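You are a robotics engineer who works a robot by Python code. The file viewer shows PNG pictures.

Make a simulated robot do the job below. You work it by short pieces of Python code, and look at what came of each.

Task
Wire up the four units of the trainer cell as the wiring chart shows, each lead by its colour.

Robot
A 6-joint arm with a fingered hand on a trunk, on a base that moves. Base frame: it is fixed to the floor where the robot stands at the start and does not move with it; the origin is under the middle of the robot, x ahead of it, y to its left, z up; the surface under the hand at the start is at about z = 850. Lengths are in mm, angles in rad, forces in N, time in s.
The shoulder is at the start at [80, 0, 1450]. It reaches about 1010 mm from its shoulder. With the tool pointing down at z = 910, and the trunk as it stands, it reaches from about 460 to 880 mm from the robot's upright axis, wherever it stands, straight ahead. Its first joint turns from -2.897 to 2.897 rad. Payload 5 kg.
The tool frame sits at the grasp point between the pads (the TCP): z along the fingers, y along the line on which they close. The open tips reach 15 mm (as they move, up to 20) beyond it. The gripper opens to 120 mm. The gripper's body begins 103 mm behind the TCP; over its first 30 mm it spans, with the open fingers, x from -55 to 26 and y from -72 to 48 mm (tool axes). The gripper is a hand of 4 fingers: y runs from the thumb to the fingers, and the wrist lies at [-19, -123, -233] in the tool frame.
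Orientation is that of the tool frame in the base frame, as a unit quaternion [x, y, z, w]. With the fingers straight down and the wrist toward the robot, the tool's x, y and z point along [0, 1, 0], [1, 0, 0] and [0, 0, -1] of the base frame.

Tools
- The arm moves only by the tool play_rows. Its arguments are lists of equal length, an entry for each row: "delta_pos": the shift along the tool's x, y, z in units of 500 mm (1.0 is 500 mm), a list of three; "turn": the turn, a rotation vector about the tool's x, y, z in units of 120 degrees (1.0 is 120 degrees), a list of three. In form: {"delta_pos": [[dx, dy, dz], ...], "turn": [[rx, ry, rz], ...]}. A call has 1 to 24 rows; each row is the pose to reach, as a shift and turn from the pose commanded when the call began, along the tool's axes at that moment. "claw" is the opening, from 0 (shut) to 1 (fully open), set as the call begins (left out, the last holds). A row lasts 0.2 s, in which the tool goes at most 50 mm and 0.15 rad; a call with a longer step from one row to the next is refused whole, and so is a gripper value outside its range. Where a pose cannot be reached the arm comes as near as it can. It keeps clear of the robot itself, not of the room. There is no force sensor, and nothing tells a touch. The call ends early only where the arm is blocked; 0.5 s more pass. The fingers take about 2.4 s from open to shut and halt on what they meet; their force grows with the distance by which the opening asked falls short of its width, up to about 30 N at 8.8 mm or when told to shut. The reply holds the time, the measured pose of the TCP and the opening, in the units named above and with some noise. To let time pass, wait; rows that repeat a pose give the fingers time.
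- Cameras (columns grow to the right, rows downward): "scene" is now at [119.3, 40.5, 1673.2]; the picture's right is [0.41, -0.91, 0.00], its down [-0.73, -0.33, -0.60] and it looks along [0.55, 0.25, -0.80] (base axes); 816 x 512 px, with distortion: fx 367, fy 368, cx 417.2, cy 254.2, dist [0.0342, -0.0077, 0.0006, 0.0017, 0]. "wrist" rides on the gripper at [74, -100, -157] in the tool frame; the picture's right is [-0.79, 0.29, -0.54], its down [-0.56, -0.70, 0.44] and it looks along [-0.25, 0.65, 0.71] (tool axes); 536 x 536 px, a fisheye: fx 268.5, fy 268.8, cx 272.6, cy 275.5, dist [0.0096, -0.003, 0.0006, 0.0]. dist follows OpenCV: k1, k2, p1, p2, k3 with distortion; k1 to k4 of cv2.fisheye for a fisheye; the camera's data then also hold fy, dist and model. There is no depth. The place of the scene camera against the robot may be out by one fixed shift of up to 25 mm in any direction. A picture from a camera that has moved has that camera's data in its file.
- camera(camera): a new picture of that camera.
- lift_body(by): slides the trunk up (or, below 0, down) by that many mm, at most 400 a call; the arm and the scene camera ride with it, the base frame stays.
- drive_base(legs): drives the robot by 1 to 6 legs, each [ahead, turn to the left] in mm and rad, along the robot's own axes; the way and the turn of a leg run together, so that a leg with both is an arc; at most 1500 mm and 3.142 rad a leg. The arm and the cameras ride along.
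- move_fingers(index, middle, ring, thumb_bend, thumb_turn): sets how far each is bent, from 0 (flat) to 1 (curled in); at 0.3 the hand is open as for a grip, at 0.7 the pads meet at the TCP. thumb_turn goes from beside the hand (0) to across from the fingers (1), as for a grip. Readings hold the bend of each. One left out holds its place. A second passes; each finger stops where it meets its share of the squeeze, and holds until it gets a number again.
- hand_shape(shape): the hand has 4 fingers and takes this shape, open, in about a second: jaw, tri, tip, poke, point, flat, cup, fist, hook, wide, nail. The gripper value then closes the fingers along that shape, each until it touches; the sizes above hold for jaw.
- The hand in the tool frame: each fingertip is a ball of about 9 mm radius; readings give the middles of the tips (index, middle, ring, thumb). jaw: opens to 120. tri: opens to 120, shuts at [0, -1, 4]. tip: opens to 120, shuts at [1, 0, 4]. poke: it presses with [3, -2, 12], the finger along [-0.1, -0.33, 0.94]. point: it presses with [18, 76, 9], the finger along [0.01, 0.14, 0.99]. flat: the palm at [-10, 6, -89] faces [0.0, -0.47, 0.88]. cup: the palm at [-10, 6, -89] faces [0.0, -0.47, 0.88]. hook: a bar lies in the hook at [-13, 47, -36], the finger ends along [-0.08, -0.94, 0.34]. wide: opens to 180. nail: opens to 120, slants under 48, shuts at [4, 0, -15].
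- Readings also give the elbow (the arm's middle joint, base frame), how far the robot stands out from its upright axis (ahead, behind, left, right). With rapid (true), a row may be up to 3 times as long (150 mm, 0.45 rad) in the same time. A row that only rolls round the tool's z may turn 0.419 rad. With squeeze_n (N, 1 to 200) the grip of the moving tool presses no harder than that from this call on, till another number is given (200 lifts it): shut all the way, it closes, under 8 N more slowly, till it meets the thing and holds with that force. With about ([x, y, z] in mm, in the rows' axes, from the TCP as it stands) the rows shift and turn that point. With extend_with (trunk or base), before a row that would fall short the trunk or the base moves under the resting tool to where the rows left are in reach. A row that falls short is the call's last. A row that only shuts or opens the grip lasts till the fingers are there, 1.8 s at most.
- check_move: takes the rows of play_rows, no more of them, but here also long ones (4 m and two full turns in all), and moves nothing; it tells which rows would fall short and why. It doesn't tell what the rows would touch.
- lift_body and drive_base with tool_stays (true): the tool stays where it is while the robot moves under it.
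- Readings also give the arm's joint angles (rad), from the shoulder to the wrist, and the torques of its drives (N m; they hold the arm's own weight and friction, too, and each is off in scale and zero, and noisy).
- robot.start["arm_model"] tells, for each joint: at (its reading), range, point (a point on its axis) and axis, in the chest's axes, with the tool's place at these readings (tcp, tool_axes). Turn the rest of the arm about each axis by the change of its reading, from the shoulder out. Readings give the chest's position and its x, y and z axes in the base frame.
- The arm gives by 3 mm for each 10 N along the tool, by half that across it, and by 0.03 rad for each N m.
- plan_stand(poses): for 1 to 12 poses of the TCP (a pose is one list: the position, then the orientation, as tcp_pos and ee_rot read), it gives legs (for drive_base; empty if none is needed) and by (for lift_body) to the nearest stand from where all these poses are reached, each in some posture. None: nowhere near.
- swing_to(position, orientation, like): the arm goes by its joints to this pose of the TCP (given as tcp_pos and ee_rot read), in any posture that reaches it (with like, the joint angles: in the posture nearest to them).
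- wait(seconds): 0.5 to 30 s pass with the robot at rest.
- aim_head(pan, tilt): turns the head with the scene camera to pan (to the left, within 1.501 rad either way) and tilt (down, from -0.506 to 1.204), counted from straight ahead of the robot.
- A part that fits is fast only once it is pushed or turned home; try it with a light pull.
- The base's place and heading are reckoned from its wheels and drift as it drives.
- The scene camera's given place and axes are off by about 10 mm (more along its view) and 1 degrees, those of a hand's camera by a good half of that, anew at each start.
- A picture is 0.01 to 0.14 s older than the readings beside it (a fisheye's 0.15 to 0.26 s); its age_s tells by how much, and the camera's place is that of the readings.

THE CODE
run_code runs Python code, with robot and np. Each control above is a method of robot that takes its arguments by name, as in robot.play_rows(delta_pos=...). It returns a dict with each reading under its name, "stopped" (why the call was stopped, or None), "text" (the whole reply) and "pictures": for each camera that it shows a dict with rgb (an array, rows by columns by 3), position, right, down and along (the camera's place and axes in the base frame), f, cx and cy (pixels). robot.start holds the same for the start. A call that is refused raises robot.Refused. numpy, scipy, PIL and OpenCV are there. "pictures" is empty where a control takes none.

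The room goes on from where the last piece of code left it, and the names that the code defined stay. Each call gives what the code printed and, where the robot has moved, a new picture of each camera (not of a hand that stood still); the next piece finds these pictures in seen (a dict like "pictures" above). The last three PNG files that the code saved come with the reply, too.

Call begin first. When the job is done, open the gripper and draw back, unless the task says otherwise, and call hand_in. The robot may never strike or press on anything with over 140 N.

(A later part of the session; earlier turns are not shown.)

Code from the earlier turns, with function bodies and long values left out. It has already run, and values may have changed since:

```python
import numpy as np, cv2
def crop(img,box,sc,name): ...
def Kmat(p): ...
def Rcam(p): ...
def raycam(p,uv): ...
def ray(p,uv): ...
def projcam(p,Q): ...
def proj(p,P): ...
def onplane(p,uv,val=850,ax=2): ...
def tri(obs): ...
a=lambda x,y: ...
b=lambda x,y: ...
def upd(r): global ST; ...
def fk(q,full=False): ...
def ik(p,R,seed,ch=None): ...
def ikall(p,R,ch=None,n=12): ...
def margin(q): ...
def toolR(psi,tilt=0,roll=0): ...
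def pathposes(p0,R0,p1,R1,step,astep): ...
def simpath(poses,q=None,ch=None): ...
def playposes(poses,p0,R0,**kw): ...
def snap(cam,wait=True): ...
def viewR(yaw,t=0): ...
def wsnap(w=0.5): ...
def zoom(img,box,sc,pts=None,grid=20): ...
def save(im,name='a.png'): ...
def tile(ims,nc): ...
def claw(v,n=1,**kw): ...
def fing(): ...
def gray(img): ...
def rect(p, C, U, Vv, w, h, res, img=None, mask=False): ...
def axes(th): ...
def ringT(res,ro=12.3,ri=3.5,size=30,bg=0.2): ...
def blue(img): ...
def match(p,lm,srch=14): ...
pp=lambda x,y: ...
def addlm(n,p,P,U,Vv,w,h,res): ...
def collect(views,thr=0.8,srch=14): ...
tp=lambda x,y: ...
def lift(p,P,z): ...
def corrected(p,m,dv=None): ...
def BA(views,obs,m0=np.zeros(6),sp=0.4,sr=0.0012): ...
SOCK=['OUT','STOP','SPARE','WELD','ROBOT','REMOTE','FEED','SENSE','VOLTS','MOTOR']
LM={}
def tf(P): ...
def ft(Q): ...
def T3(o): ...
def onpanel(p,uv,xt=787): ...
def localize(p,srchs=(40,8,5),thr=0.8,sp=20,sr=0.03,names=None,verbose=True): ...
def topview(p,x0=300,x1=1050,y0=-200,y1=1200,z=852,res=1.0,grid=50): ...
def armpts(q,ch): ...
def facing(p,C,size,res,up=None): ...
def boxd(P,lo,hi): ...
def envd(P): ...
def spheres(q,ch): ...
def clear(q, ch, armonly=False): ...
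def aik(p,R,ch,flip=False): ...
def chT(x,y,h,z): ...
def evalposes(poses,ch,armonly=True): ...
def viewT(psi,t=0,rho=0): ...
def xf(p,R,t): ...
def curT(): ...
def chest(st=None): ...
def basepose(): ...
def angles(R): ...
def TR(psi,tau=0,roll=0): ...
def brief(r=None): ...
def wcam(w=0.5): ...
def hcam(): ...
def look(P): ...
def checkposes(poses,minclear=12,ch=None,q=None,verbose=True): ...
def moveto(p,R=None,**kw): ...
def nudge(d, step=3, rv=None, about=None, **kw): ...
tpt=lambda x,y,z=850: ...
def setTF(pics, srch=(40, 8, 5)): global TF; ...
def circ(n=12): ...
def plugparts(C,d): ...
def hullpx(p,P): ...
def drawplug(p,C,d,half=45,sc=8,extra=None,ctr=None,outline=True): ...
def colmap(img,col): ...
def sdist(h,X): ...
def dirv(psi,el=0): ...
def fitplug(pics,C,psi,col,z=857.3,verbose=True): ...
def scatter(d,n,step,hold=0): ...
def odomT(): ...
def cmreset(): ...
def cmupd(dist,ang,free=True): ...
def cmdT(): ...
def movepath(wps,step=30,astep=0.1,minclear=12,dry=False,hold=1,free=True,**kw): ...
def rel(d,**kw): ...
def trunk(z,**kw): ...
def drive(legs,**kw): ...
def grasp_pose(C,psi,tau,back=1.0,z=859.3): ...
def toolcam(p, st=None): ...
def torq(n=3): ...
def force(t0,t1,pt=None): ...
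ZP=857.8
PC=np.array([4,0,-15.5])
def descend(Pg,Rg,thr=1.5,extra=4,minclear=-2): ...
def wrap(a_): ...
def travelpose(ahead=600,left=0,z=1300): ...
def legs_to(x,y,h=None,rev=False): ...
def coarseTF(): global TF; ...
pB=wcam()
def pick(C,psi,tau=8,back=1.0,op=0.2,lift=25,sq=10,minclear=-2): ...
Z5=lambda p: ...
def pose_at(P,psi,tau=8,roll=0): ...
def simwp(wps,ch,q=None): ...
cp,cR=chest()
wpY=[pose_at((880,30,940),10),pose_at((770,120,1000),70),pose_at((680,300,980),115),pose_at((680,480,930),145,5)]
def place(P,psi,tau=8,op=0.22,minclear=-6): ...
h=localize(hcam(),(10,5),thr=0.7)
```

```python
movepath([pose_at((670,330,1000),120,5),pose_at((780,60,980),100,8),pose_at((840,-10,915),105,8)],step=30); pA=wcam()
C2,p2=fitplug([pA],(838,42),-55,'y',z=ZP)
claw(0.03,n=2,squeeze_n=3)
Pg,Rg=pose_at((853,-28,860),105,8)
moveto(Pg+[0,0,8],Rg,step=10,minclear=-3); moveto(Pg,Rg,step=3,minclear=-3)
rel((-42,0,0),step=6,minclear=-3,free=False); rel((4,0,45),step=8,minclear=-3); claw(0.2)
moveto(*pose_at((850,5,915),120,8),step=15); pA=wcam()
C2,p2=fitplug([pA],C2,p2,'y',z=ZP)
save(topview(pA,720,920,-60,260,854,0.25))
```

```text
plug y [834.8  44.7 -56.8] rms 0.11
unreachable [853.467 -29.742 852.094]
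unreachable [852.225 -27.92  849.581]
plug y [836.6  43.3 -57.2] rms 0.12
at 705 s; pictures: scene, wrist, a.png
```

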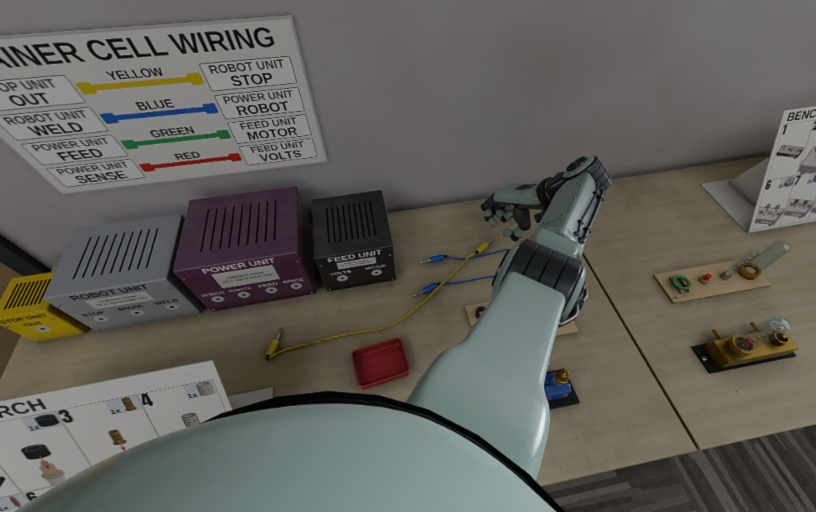

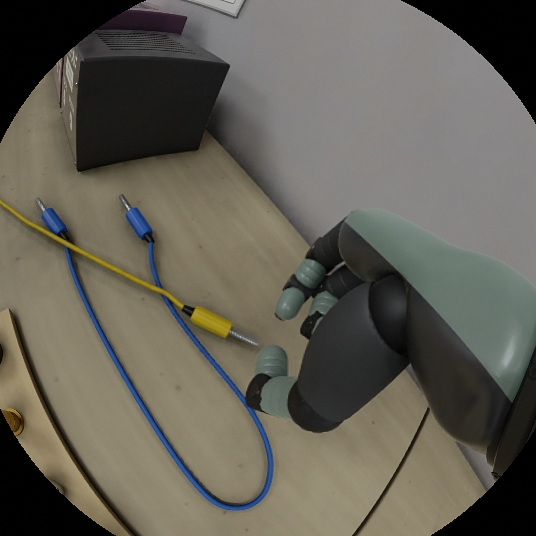

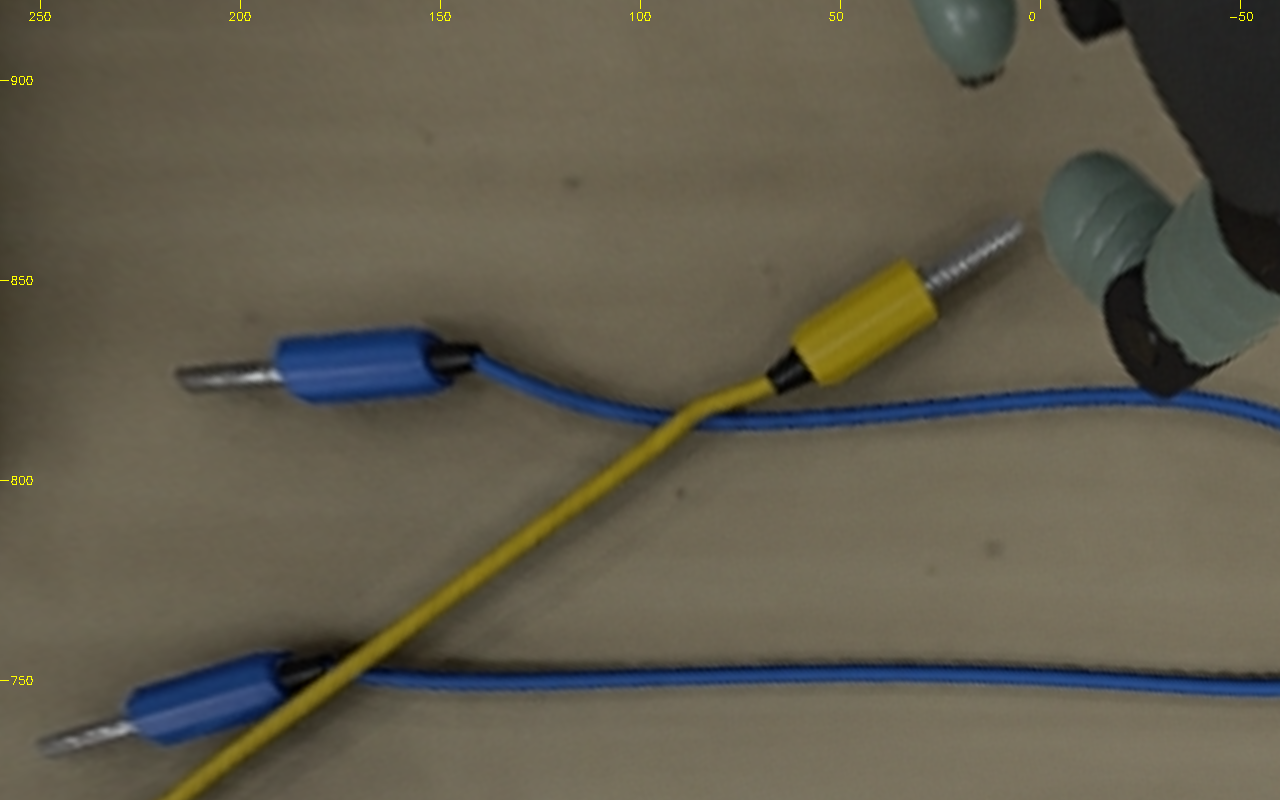

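```python
_mp=movepath
def movepath(wps,**kw):
    ok=_mp(wps,**kw)
    if not ok and not kw.get('dry'): raise RuntimeError('move not done')
    return ok
cp,cR=chest()
for bz in [1390,1360,1330]: print(bz,evalposes([pose_at((836,43,858),123,8),pose_at((853,-28,858),75,8)],(np.r_[cp[:2],bz],cR))[:2])
moveto(*pose_at((840,0,985),100,8),step=20); trunk(1360)
claw(0.03,n=2,squeeze_n=3)
Pg,Rg=pose_at((853,-22,860),80,8)
moveto(Pg+[0,0,35],Rg,step=15); moveto(Pg+[0,0,8],Rg,step=10,minclear=-3); moveto(Pg,Rg,step=3,minclear=-3)
rel((-45,0,0),step=6,minclear=-3,free=False); rel((4,0,45),step=8,minclear=-3); claw(0.2)
moveto(*pose_at((850,10,915),120,8),step=15); pA=wcam()
C2,p2=fitplug([pA],C2,p2,'y',z=ZP)
save(topview(pA,720,920,-60,260,854,0.25))
```

```text
1390 ((51.3, 'torch', 'elbow'), np.float64(0.40714645900558427))
1360 ((35.6, 'torch', 'elbow'), np.float64(0.47449070617168876))
1330 ((23.3, 'torch', 'elbow'), np.float64(0.402038891975391))
plug y [836.5  44.7 -56.7] rms 0.13
at 720 s; pictures: scene, wrist, a.png
```

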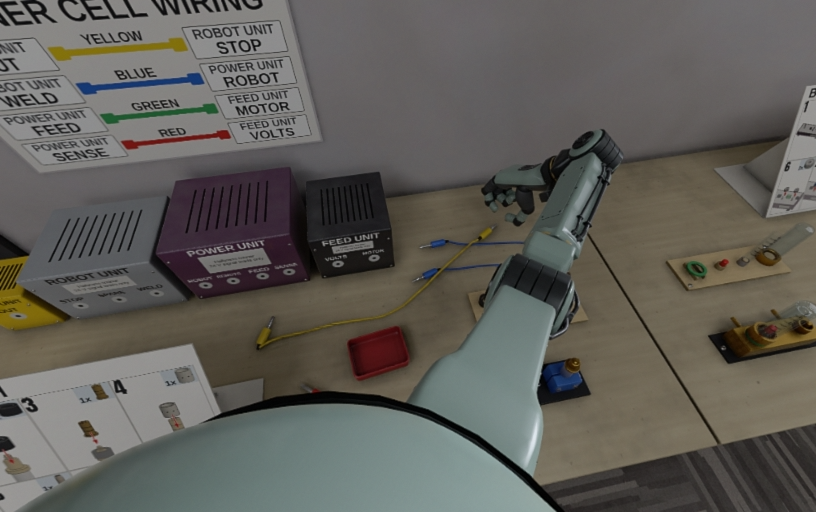

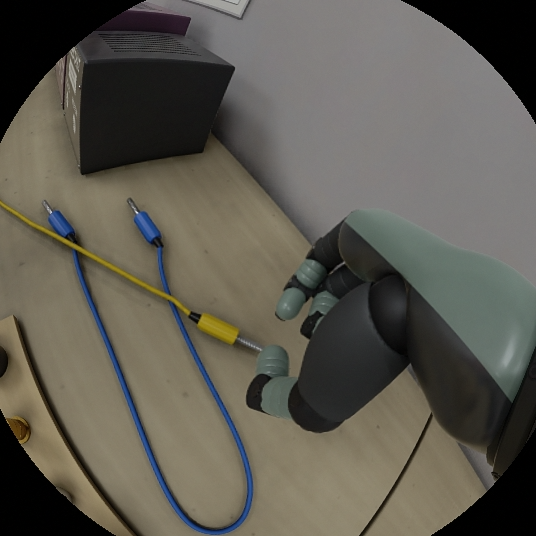

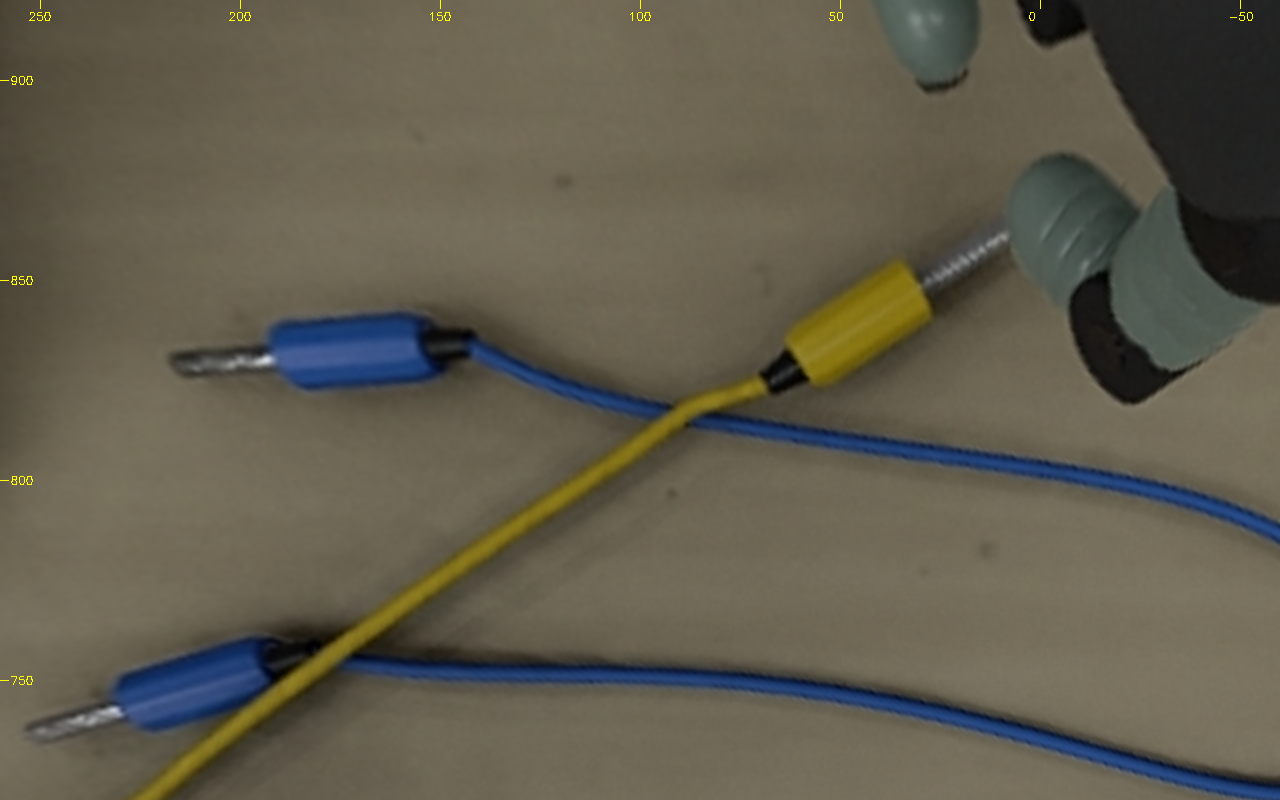

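```python
pick(C2,p2+180,8,back=3,lift=40); brief()
trunk(1500)
wp=[pose_at((760,160,1080),115,8),pose_at((680,330,1060),130,8,-5),pose_at((685,500,990),150,7)]
movepath(wp,step=15,astep=0.07); brief(); fing()
```

```text
touch: ball z 858.7 F [-0.2 -0.9  3.4] xy err [1.5 0.1]
nail 10.7 [0.74, 1.0, 1.0, 0.48, 1.0] [[5.1, 12.5, -14.8], [-11.8, -3.2, -69.4], [-33.9, -5.3, -77.5], [2.9, -17.0, -17.0]]
t 738.6 tcp [840.4  41.3 879.1] psi,tau,roll [123.   8.  -0.] q [0.702, 0.784, 0.0, 0.929, 0.653, -1.616, -1.168] grip 10.8 base [ 183.9   354.09   -0.   1360.17]
t 749.8 tcp [682.  500.4 974.1] psi,tau,roll [150.2   6.8   0.2] q [-0.042, 0.086, 0.0, 1.918, 0.595, -1.691, -0.801] grip 10.6 base [ 183.37  355.19   -0.   1498.77]
nail 10.6 [0.74, 1.0, 1.0, 0.48, 1.0] [[5.1, 12.5, -14.8], [-10.6, -3.4, -70.5], [-33.2, -4.7, -77.8], [4.2, -16.7, -16.7]]
at 750 s; pictures: scene, wrist, pick.png
```

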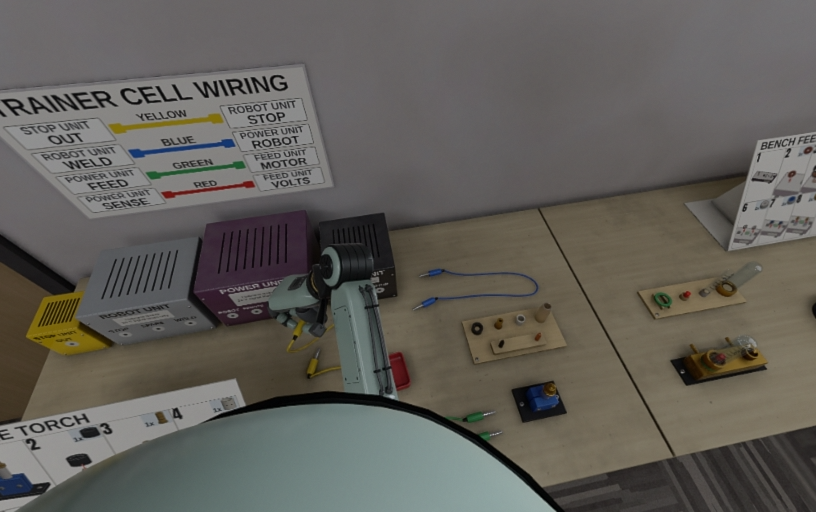

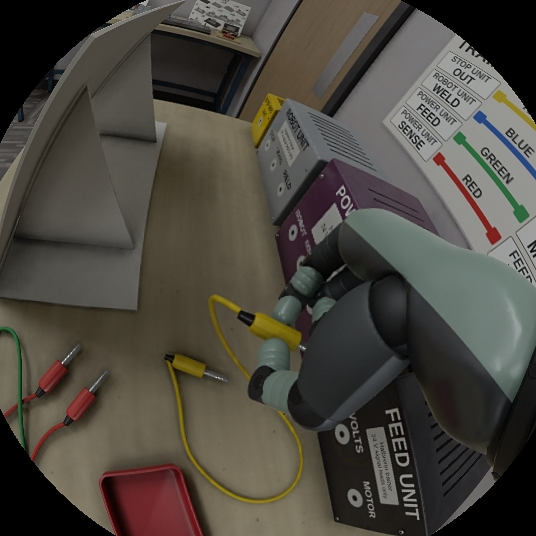

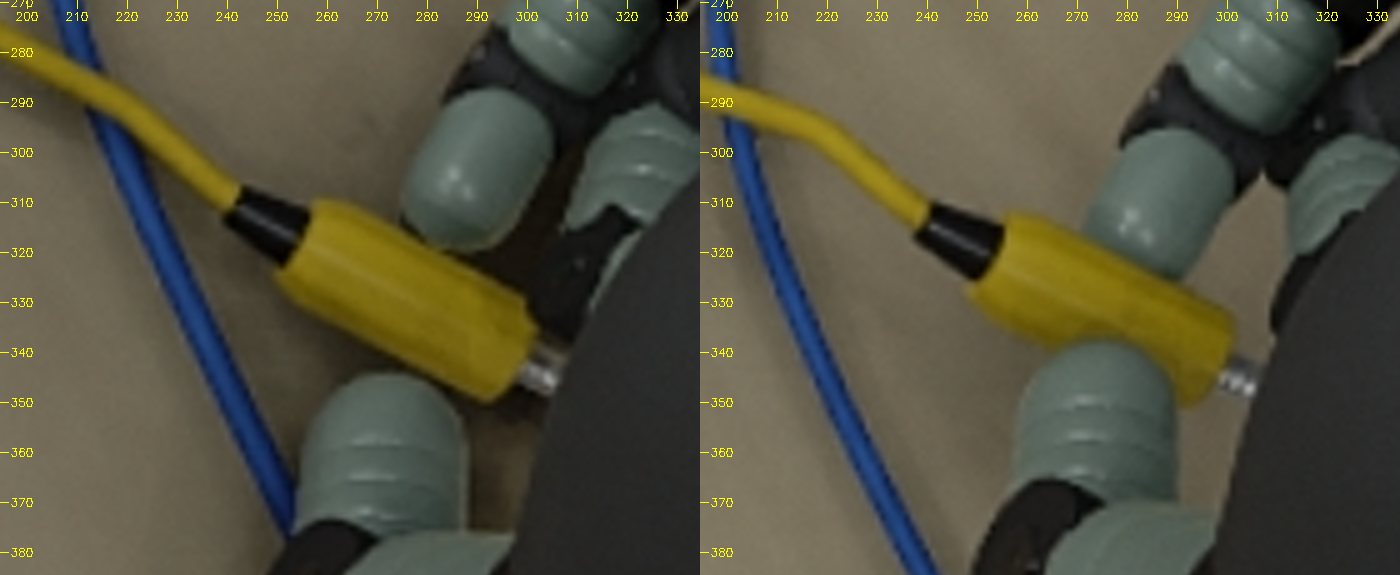

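```python
movepath([pose_at((700,600,950),150,7),pose_at((700,675,895),150,7)],step=12); 
place((700,675),150,7); 
moveto(*pose_at((690,560,950),150,5),step=20); pA=wcam()
moveto(*pose_at((680,430,980),140,5),step=20); pB=wcam()
save(tile([topview(p,560,800,380,780,854,0.3) for p in (pA,pB)],1))
```

```text
check BAD (11.1, 'power', 'hand4') margin 0.34 jump 0.03 [-0.42  0.2   0.    1.49  0.47 -1.23 -0.64]
Traceback (most recent call last):
  File "code60", line 2, in <module>
    movepath([pose_at((700,600,950),150,7),pose_at((700,675,895),150,7)],step=12);
    ~~~~~~~~^^^^^^^^^^^^^^^^^^^^^^^^^^^^^^^^^^^^^^^^^^^^^^^^^^^^^^^^^^^^^^^^^^^^^
  File "code58", line 5, in movepath
    if not ok and not kw.get('dry'): raise RuntimeError('move not done')
                                     ^^^^^^^^^^^^^^^^^^^^^^^^^^^^^^^^^^^
RuntimeError: move not done
at 750 s; pictures: none, as the robot has not moved
```

```python
movepath([pose_at((685,600,950),150,7),pose_at((685,670,895),150,7)],step=12); 
place((685,670),150,7); 
moveto(*pose_at((675,560,950),150,5),step=20); pA=wcam()
moveto(*pose_at((670,430,980),140,5),step=20); pB=wcam()
save(tile([topview(p,560,800,380,780,854,0.3) for p in (pA,pB)],1))
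```

```text
down at ball z 859.6 [ 0.1 -0.7  2. ]
at 771 s; pictures: scene, wrist, a.png
```

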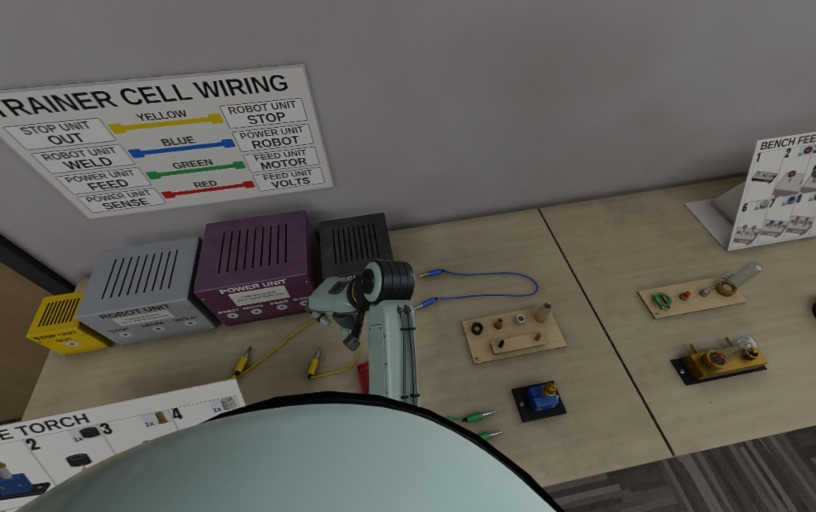

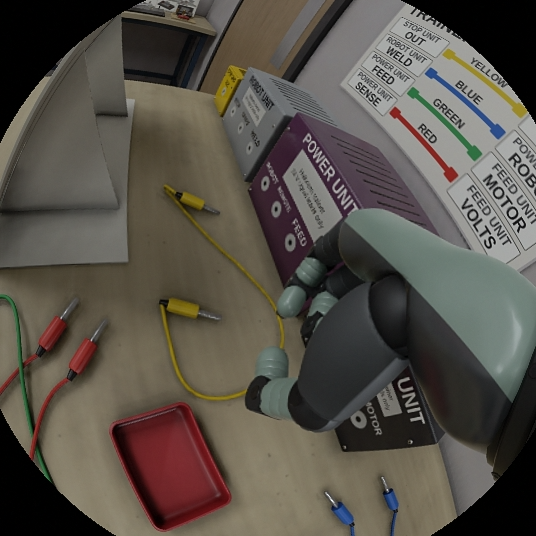

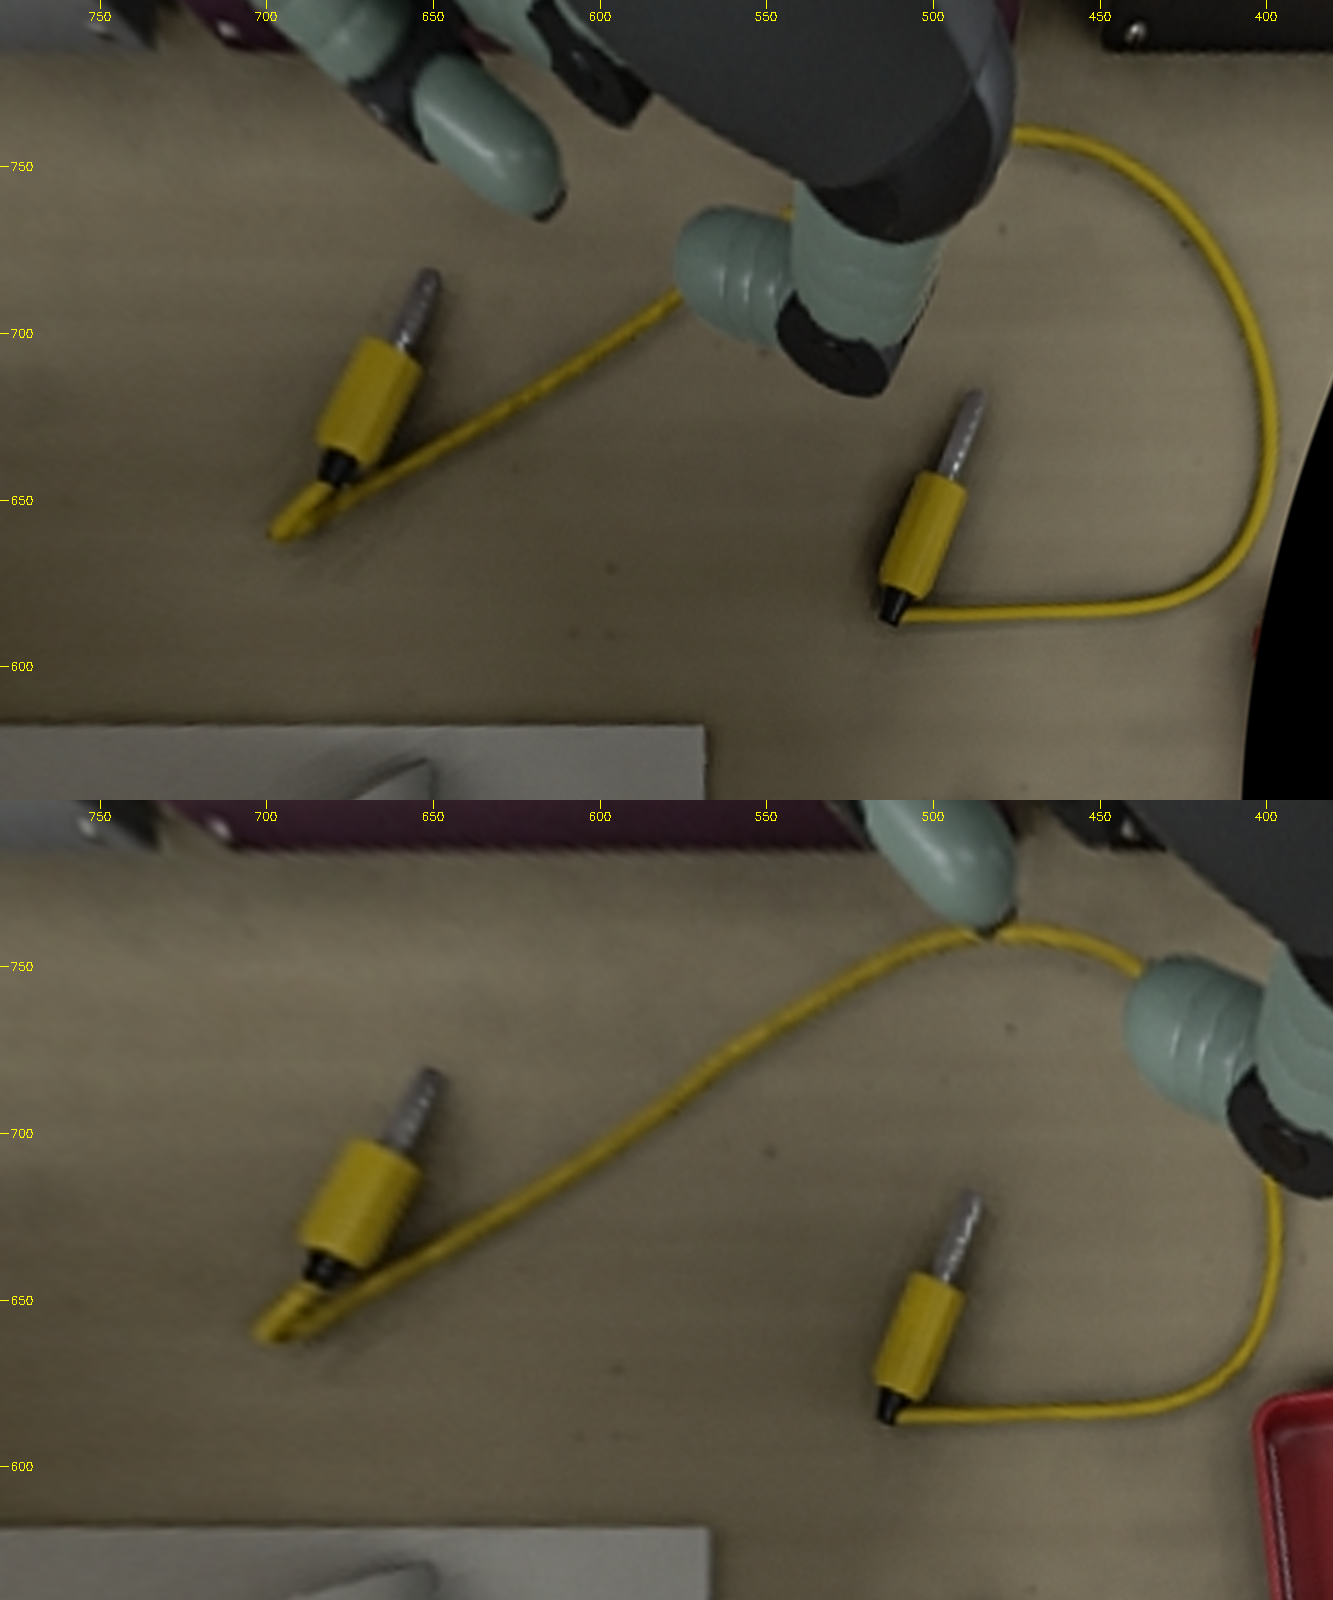

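```python
C1,p1=fitplug([pB],(640,503),-18,'y',z=ZP)
print(evalposes([pose_at(C1,p1+180,5),pose_at((660,590,858),140,5)],chest(),False)[:2])
moveto(*pose_at((640,490,930),p1+180,5),step=20)
pick(C1,p1+180,5,back=3,lift=20)
movepath([pose_at((665,600,878),140,5)],step=10)
place((665,600),140,5)
moveto(*pose_at((660,480,980),140,5),step=20); pB=wcam()
save(topview(pB,560,800,380,780,854,0.3))
```

```text
plug y [636.8 502.9 -19.3] rms 0.24
((7.4, 'table', 'hand10'), np.float64(0.5525110848573476))
  touch: ball z 858.4 F [ 0.1 -0.5  2.7] xy err [1.7 1.1]
nail 9.8 [0.74, 1.0, 1.0, 0.48, 1.0] [[5.2, 13.6, -15.3], [-10.6, -2.9, -69.9], [-32.7, -4.3, -78.0], [3.3, -16.9, -16.7]]
  down at ball z 858.6 [-0.5 -0.8  4.5]
at 805 s; pictures: scene, wrist, pick.png, a.png
```

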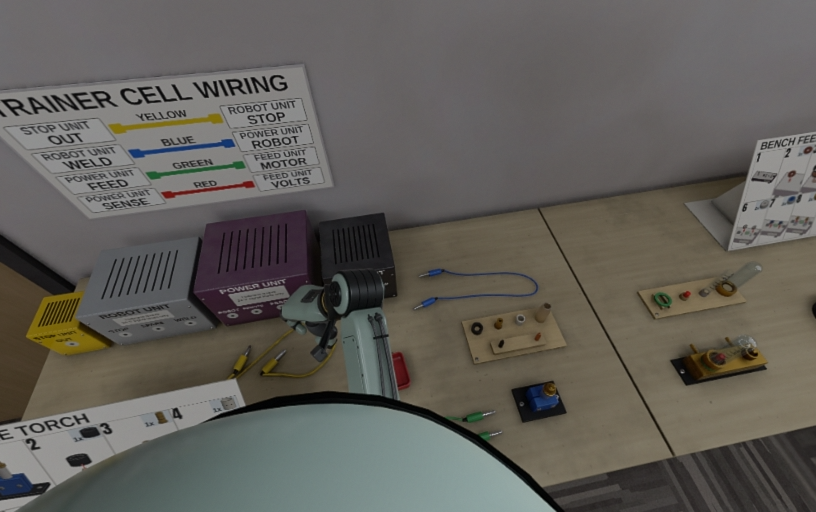

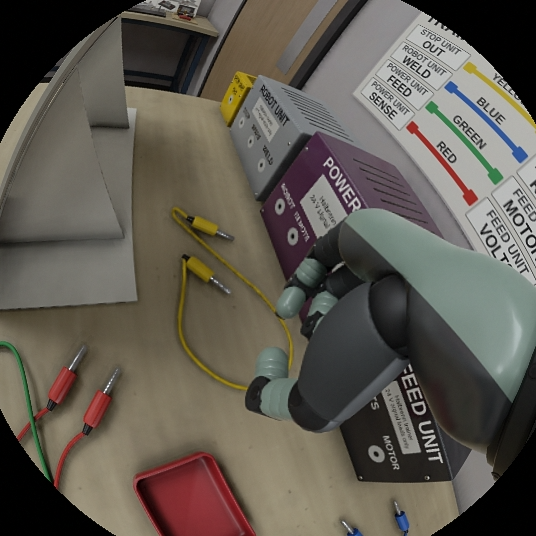

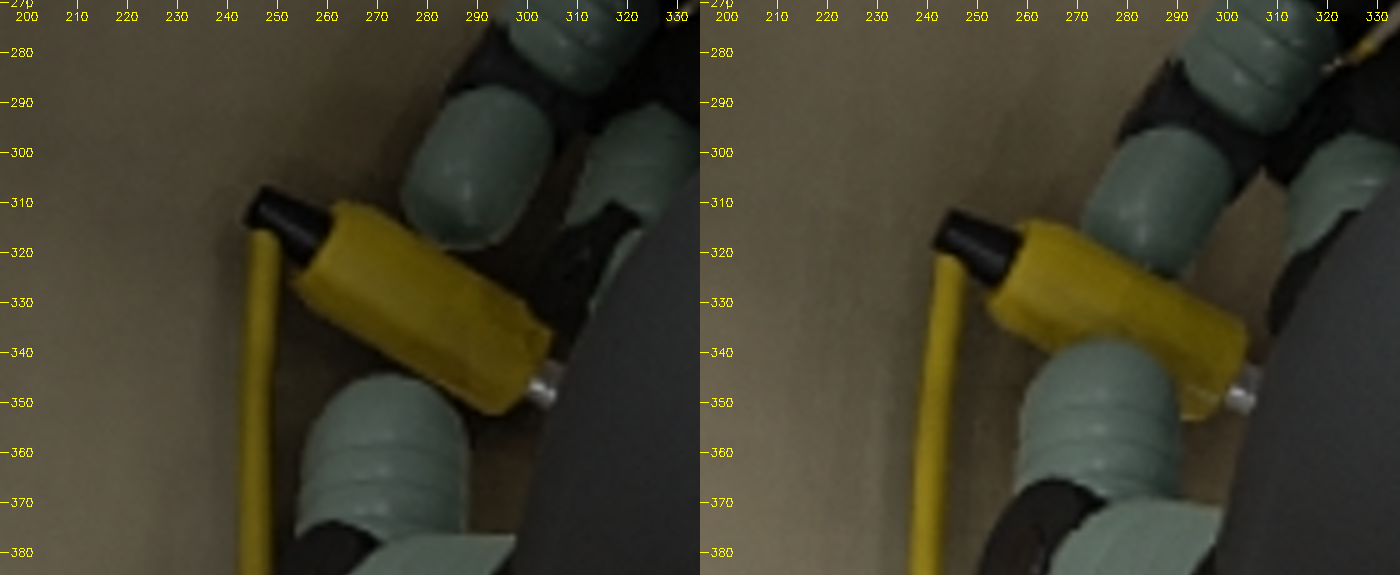

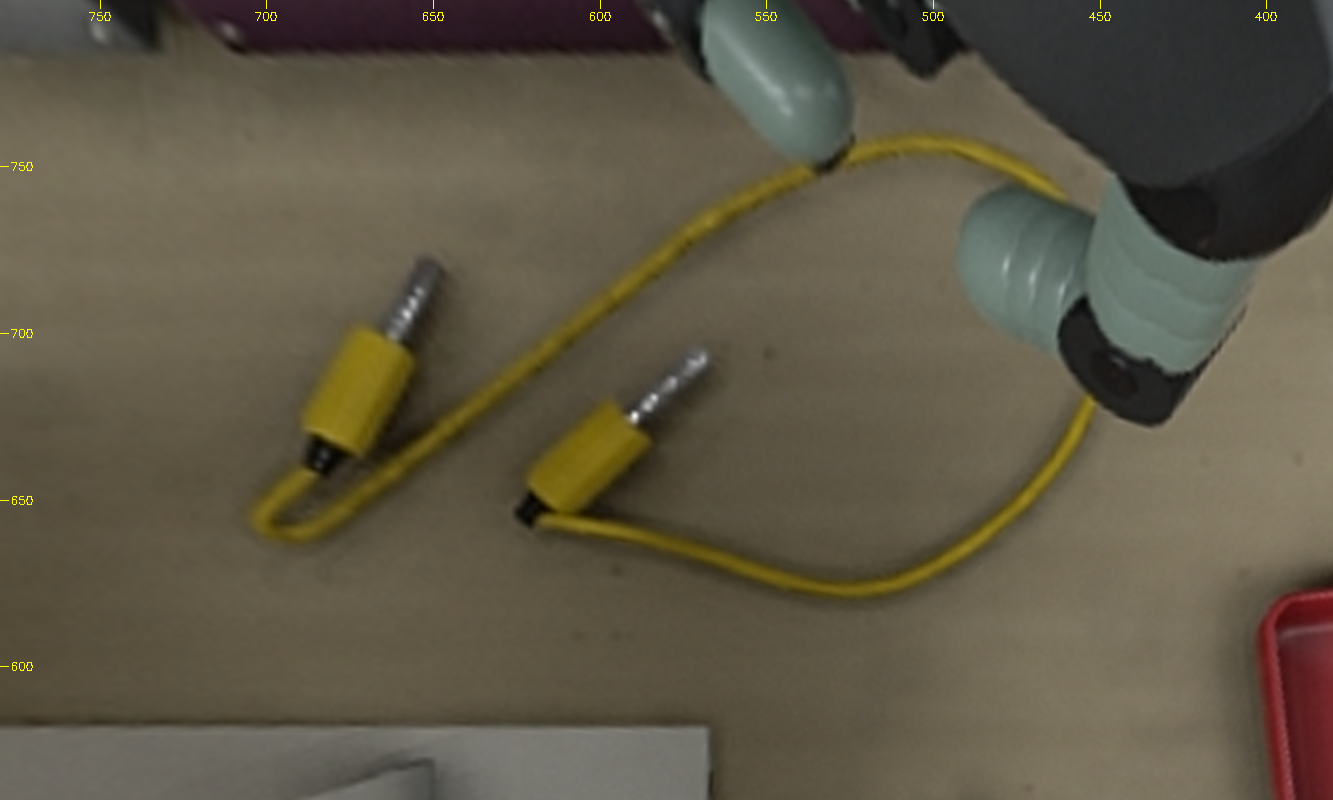

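```python
movepath([pose_at((660,380,1080),120,5),pose_at((760,340,1200),90,5,-20)],step=40); trunk(1555); moveto(*travelpose(600,0,1270),step=40); brief()
drive([[-300,0]]); brief()
drive([[0,-np.pi/2-basepose()[2]]]); look((850,700,1000)); coarseTF(); brief()
drive(legs_to(-120,1000,None,rev=True)); look((850,700,1000)); coarseTF(); brief()
```

```text
t 811.0 tcp [ 786.5  353.9 1270.3] psi,tau,roll [ 89.8   5.4 -19.9] q [0.122, 0.234, 0.0, 2.4, 0.175, -1.644, 0.002] grip 26.6 base [ 183.29  354.23   -0.   1554.47]
t 814.9 tcp [ 480.6  360.1 1271.5] psi,tau,roll [ 90.2   5.5 -19.9] q [0.122, 0.234, 0.0, 2.402, 0.175, -1.646, 0.002] grip 26.6 base [-122.92  354.9     0.01 1554.1 ]
loc n 37 med 0.06 out 0 d [ 0.687 -0.662  3.087 -2.121  0.049 24.347] sd [0.8 1.  1.2 0.7 1.1 0.6]
t 823.4 tcp [-138.2 -251.6 1269.8] psi,tau,roll [ -1.4   5.2 -19.9] q [0.126, 0.234, 0.0, 2.398, 0.176, -1.644, 0.0] grip 26.6 base [-123.58  351.47   -1.59 1554.1 ]
loc n 36 med 0.08 out 0 d [ -1.246 -10.117  -0.361  -1.401  -1.547  -4.676] sd [1.2 1.5 1.6 0.9 1.5 1. ]
t 830.4 tcp [-120.   400.4 1270.7] psi,tau,roll [ -0.3   5.4 -19.8] q [0.122, 0.232, 0.0, 2.398, 0.175, -1.644, 0.002] grip 26.6 base [-118.35 1002.27   -1.57 1556.19]
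at 830 s; pictures: scene, wrist
```

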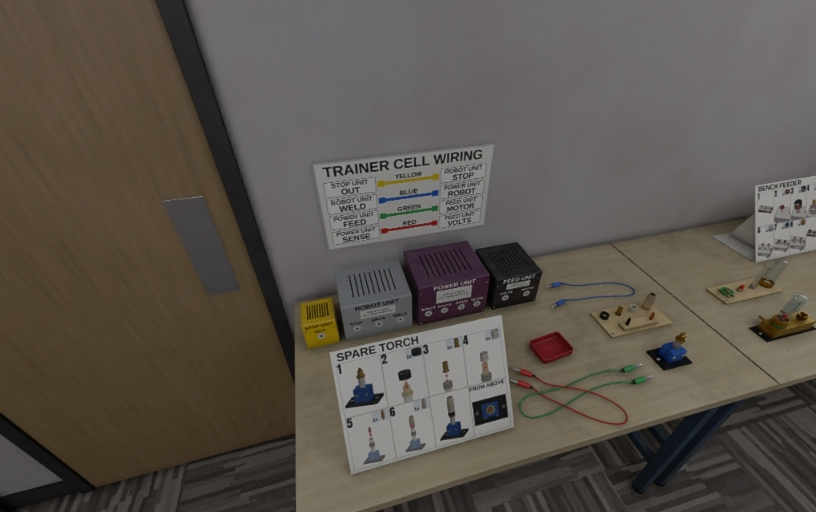

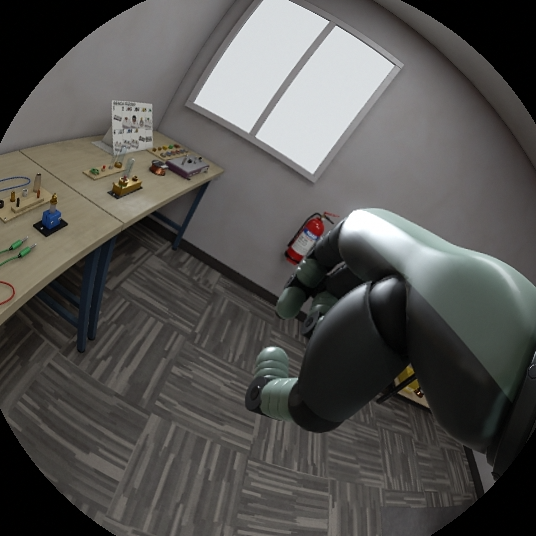

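```python
drive(legs_to(-120,1620,None,rev=True)); look((850,900,1000)); coarseTF(); brief()
upd(robot.aim_head(pan=1.5,tilt=0.9)); h=hcam()
save(topview(h,-100,1100,900,2400,0,1.5,100))
```

```text
loc n 26 med 0.09 out 0 d [ -1.448 -11.525  -0.863  -0.792  -2.403  -5.185] sd [1.6 1.4 2.1 1.  1.5 1.1]
t 837.7 tcp [-120.5 1027.  1271.4] psi,tau,roll [  0.3   5.2 -19.8] q [0.122, 0.232, 0.0, 2.398, 0.175, -1.644, 0.002] grip 26.6 base [-123.93 1629.14   -1.56 1556.26]
at 839 s; pictures: scene, wrist, a.png
```

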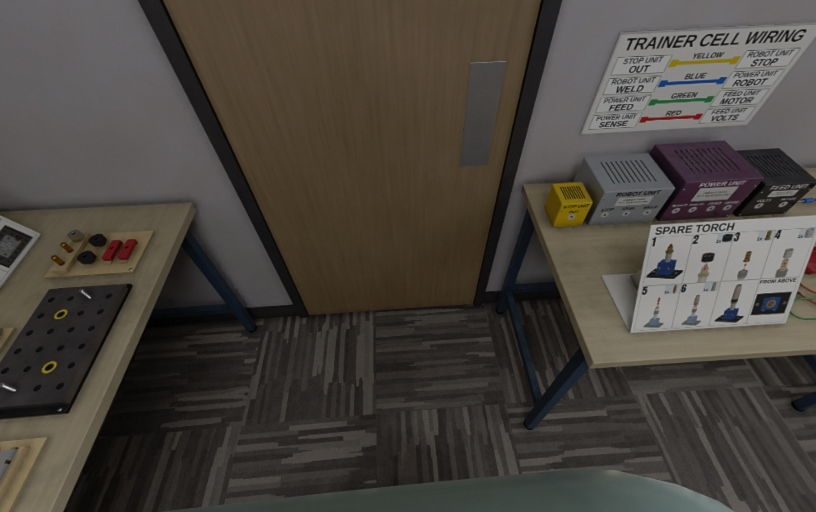

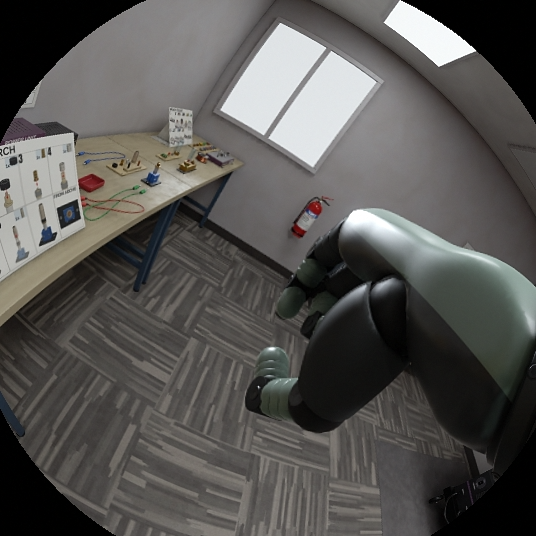

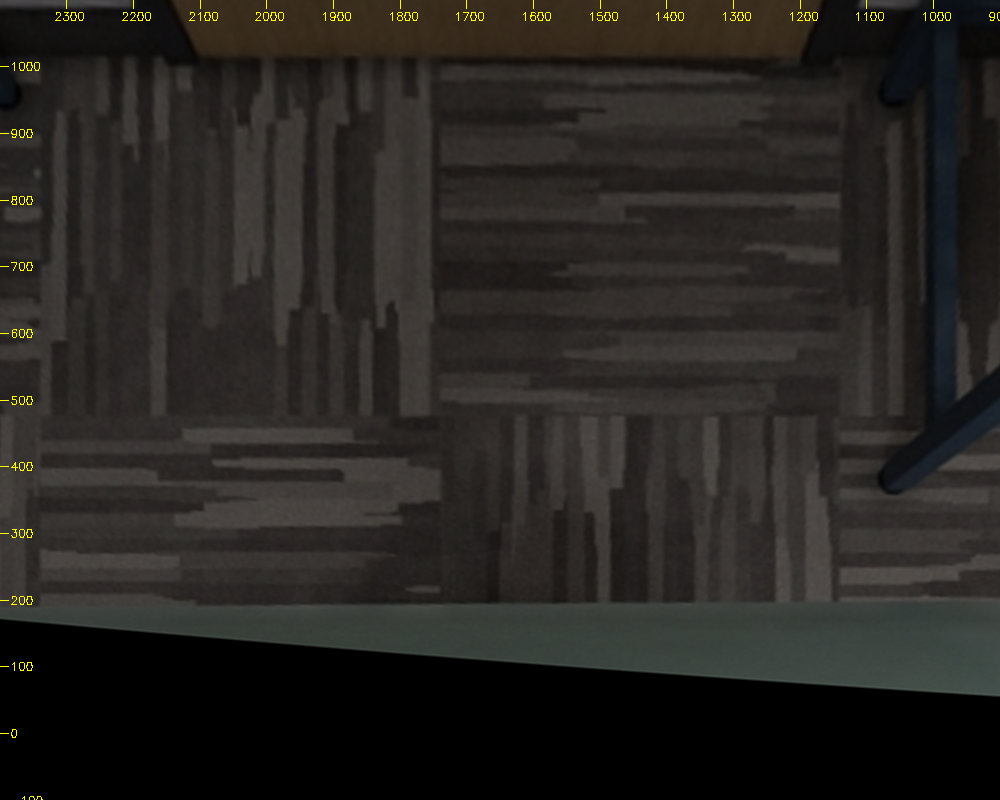

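```python
drive(legs_to(560,1650,None,rev=True)); brief()
drive([[0,wrap(-1.36-basepose()[2])]]); look((850,700,1000)); coarseTF(); brief()
```

```text
t 849.5 tcp [ -45.6 1630.1 1273.1] psi,tau,roll [-90.4   5.2 -19.9] q [0.122, 0.234, 0.0, 2.4, 0.173, -1.644, 0.002] grip 26.6 base [ 558.09 1625.27    3.14 1556.53]
loc n 12 med 0.1 out 0 d [-14.209   9.328   1.62    1.088  -2.226 -14.942] sd [1.4 1.1 1.2 1.3 1.2 1.1]
t 858.4 tcp [ 684.1 1048.3 1270.6] psi,tau,roll [ 13.1   5.2 -19.7] q [0.122, 0.232, 0.0, 2.398, 0.173, -1.642, 0.002] grip 26.6 base [ 546.12 1635.06   -1.34 1556.53]
at 858 s; pictures: scene, wrist
```

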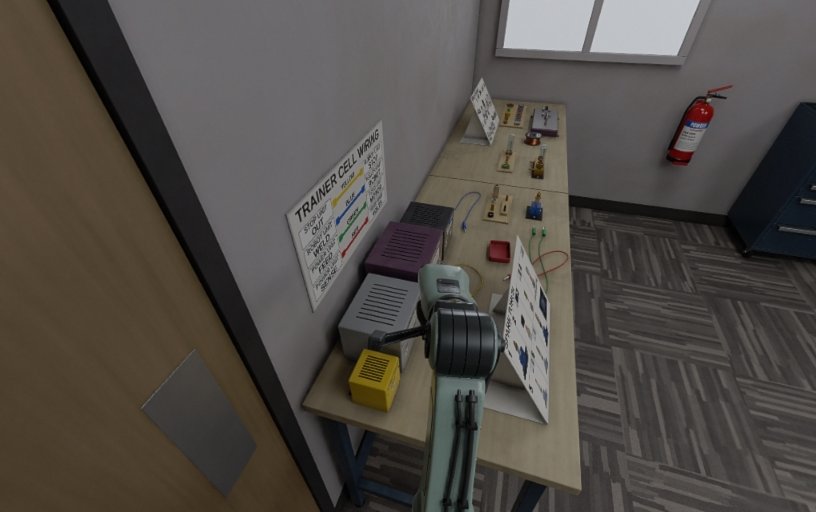

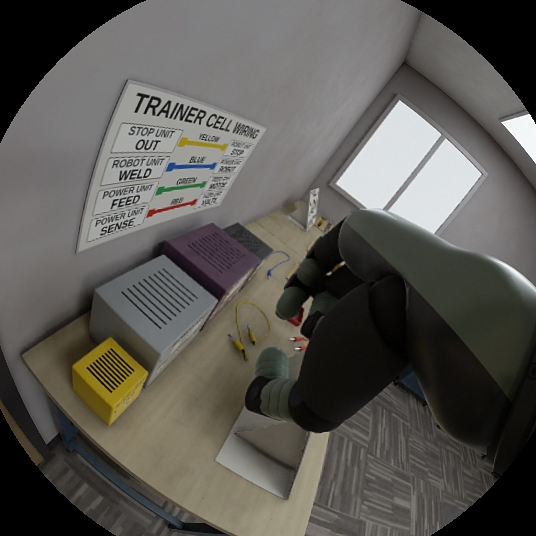

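```python
SK={n:LM[n]['P'].copy() for n in SOCK}
for n in SK: SK[n][0]=787.0
for bx in [600,640]:
  for by in [1440,1480,1510]:
    print(bx,by)
    for nm,poses in [('P1',[pose_at((660,604,858),-45,8)]),('P2',[pose_at((680,668,858),-27,8)]),('STOP',[pose_at((x,913,900),0,10) for x in (725,770)]),('OUT',[pose_at((x,1023,900),0,10) for x in (725,770)])]:
        out=[]
        for bz in [1330,1380,1440,1555]:
            w,m,qs=evalposes(poses,chT(bx,by,-np.pi/2,bz))
            if m>0.05: out.append((bz,w[0],w[1],round(float(m),2),round(float(qs[-1][1]),2)))
        print('   ',nm,out)
```

```text
600 1440
    P1 [(1330, 41.8, 'power', 0.71, 0.73), (1380, 41.8, 'power', 0.56, 0.73), (1440, 41.8, 'power', 0.25, 0.8)]
    P2 [(1330, 52.3, 'prop', 0.7, 0.51), (1380, 56.2, 'prop', 0.82, 0.49), (1440, 66.1, 'prop', 0.82, 0.49), (1555, 66.1, 'prop', 0.17, 0.65)]
    STOP [(1330, 54.9, 'robot', 0.32, 0.04), (1380, 54.9, 'robot', 0.41, -0.02), (1440, 54.9, 'robot', 0.55, -0.07), (1555, 54.8, 'robot', 0.87, -0.09)]
    OUT [(1330, 78.4, 'stop', 0.06, -0.21), (1380, 78.4, 'stop', 0.17, -0.28), (1440, 78.4, 'stop', 0.32, -0.33), (1555, 78.4, 'stop', 0.66, -0.34)]
600 1480
    P1 [(1330, 41.8, 'power', 0.4, 0.89), (1380, 41.8, 'power', 0.1, 0.96)]
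    P2 [(1330, 55.7, 'prop', 0.77, 0.61), (1380, 62.1, 'prop', 0.79, 0.6), (1440, 65.3, 'sign', 0.58, 0.62)]
    STOP [(1330, 54.9, 'robot', 0.42, 0.12), (1380, 54.9, 'robot', 0.52, 0.07), (1440, 54.9, 'robot', 0.65, 0.02), (1555, 54.8, 'robot', 0.97, 0.0)]
    OUT [(1330, 78.4, 'stop', 0.15, -0.12), (1380, 78.4, 'stop', 0.25, -0.18), (1440, 78.4, 'stop', 0.4, -0.23), (1555, 78.4, 'stop', 0.72, -0.25)]
600 1510
    P1 []
    P2 [(1330, 59.8, 'prop', 0.75, 0.71), (1380, 66.0, 'prop', 0.61, 0.71), (1440, 63.3, 'sign', 0.33, 0.76)]
    STOP [(1330, 54.9, 'robot', 0.45, 0.19), (1380, 54.9, 'robot', 0.6, 0.13), (1440, 54.9, 'robot', 0.73, 0.09), (1555, 54.8, 'robot', 1.05, 0.08)]
    OUT [(1330, 78.4, 'stop', 0.22, -0.05), (1380, 78.4, 'stop', 0.32, -0.11), (1440, 78.4, 'stop', 0.46, -0.16), (1555, 78.4, 'stop', 0.78, -0.18)]
640 1440
    P1 [(1330, 41.8, 'power', 0.75, 0.71), (1380, 41.8, 'power', 0.6, 0.71), (1440, 41.8, 'power', 0.32, 0.76)]
    P2 [(1330, 62.7, 'prop', 0.7, 0.5), (1380, 66.0, 'prop', 0.83, 0.47), (1440, 66.1, 'prop', 0.84, 0.47), (1555, 66.1, 'prop', 0.23, 0.61)]
    STOP [(1330, 54.9, 'robot', 0.3, 0.01), (1380, 54.9, 'robot', 0.4, -0.05), (1440, 54.9, 'robot', 0.53, -0.1), (1555, 54.8, 'robot', 0.86, -0.12)]
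    OUT [(1380, 78.4, 'stop', 0.16, -0.32), (1440, 78.4, 'stop', 0.31, -0.37), (1555, 78.4, 'stop', 0.64, -0.37)]
640 1480
    P1 [(1330, 41.8, 'power', 0.46, 0.86), (1380, 41.8, 'power', 0.21, 0.91)]
    P2 [(1330, 65.0, 'prop', 0.78, 0.6), (1380, 66.0, 'prop', 0.82, 0.59), (1440, 66.1, 'prop', 0.61, 0.6)]
    STOP [(1330, 54.9, 'robot', 0.41, 0.1), (1380, 54.9, 'robot', 0.5, 0.04), (1440, 54.9, 'robot', 0.64, -0.0), (1555, 54.8, 'robot', 0.96, -0.02)]
    OUT [(1330, 78.4, 'stop', 0.13, -0.15), (1380, 78.4, 'stop', 0.24, -0.22), (1440, 78.4, 'stop', 0.38, -0.27), (1555, 78.4, 'stop', 0.71, -0.28)]
640 1510
    P1 []
    P2 [(1330, 66.0, 'prop', 0.78, 0.69), (1380, 66.0, 'prop', 0.64, 0.69), (1440, 66.1, 'prop', 0.38, 0.73)]
    STOP [(1330, 54.9, 'robot', 0.44, 0.17), (1380, 54.9, 'robot', 0.59, 0.11), (1440, 54.9, 'robot', 0.72, 0.07), (1555, 54.8, 'robot', 1.04, 0.05)]
    OUT [(1330, 78.4, 'stop', 0.2, -0.08), (1380, 78.4, 'stop', 0.3, -0.14), (1440, 78.4, 'stop', 0.44, -0.19), (1555, 78.4, 'stop', 0.77, -0.21)]
at 858 s; pictures: none, as the robot has not moved
```

```python
drive(legs_to(620,1468,-np.pi/2)); brief()
look((850,700,1000)); coarseTF(); brief()
VL=[]
for P,psi,tau,roll in [((660,900,1180),20,10,0),((680,1000,1020),25,15,0),((660,1060,930),35,20,0),((670,1080,930),55,10,0),((670,940,940),5,10,0),((680,800,940),0,5,0)]:
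    w=pose_at(P,psi,tau,roll); q=aik(*w,chest()); print(P,None if q is None else (q.round(2),clear(q,chest())))
```

```text
t 863.9 tcp [ 623.7  866.  1270.2] psi,tau,roll [  0.1   5.1 -19.8] q [0.122, 0.232, 0.0, 2.398, 0.175, -1.642, 0.002] grip 26.6 base [ 621.6  1468.14   -1.57 1556.55]
loc n 13 med 0.15 out 0 d [ 3.104 -1.12   1.36   1.275  0.458  3.676] sd [1.2 0.9 1.2 1.1 1.3 1.2]
t 865.0 tcp [ 628.6  864.8 1270.2] psi,tau,roll [  0.3   5.1 -19.8] q [0.122, 0.232, 0.0, 2.398, 0.175, -1.642, 0.002] grip 26.6 base [ 624.12 1466.85   -1.56 1556.55]
(660, 900, 1180) (array([ 0.17,  0.24,  0.  ,  2.14,  0.44, -1.83, -0.21]), (97.8, 'sign', 'hand14'))
(680, 1000, 1020) (array([ 0.22, -0.14,  0.  ,  2.05,  0.56, -1.49, -0.49]), (32.0, 'sign', 'hand1'))
(660, 1060, 930) (array([ 0.39, -0.19,  0.  ,  1.8 ,  0.71, -1.51, -0.88]), (53.0, 'sign', 'flange'))
(670, 1080, 930) (array([ 0.31, -0.2 ,  0.  ,  1.85,  0.66, -1.59, -1.17]), (59.9, 'sign', 'flange'))
(670, 940, 940) (array([ 0.08, -0.12,  0.  ,  1.81,  0.27, -1.08, -0.16]), (24.6, 'prop', 'hand2'))
(680, 800, 940) (array([-0.02,  0.21,  0.  ,  1.44,  0.06, -1.  ,  0.04]), (39.5, 'prop', 'hand4'))
at 865 s; pictures: scene, wrist
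```

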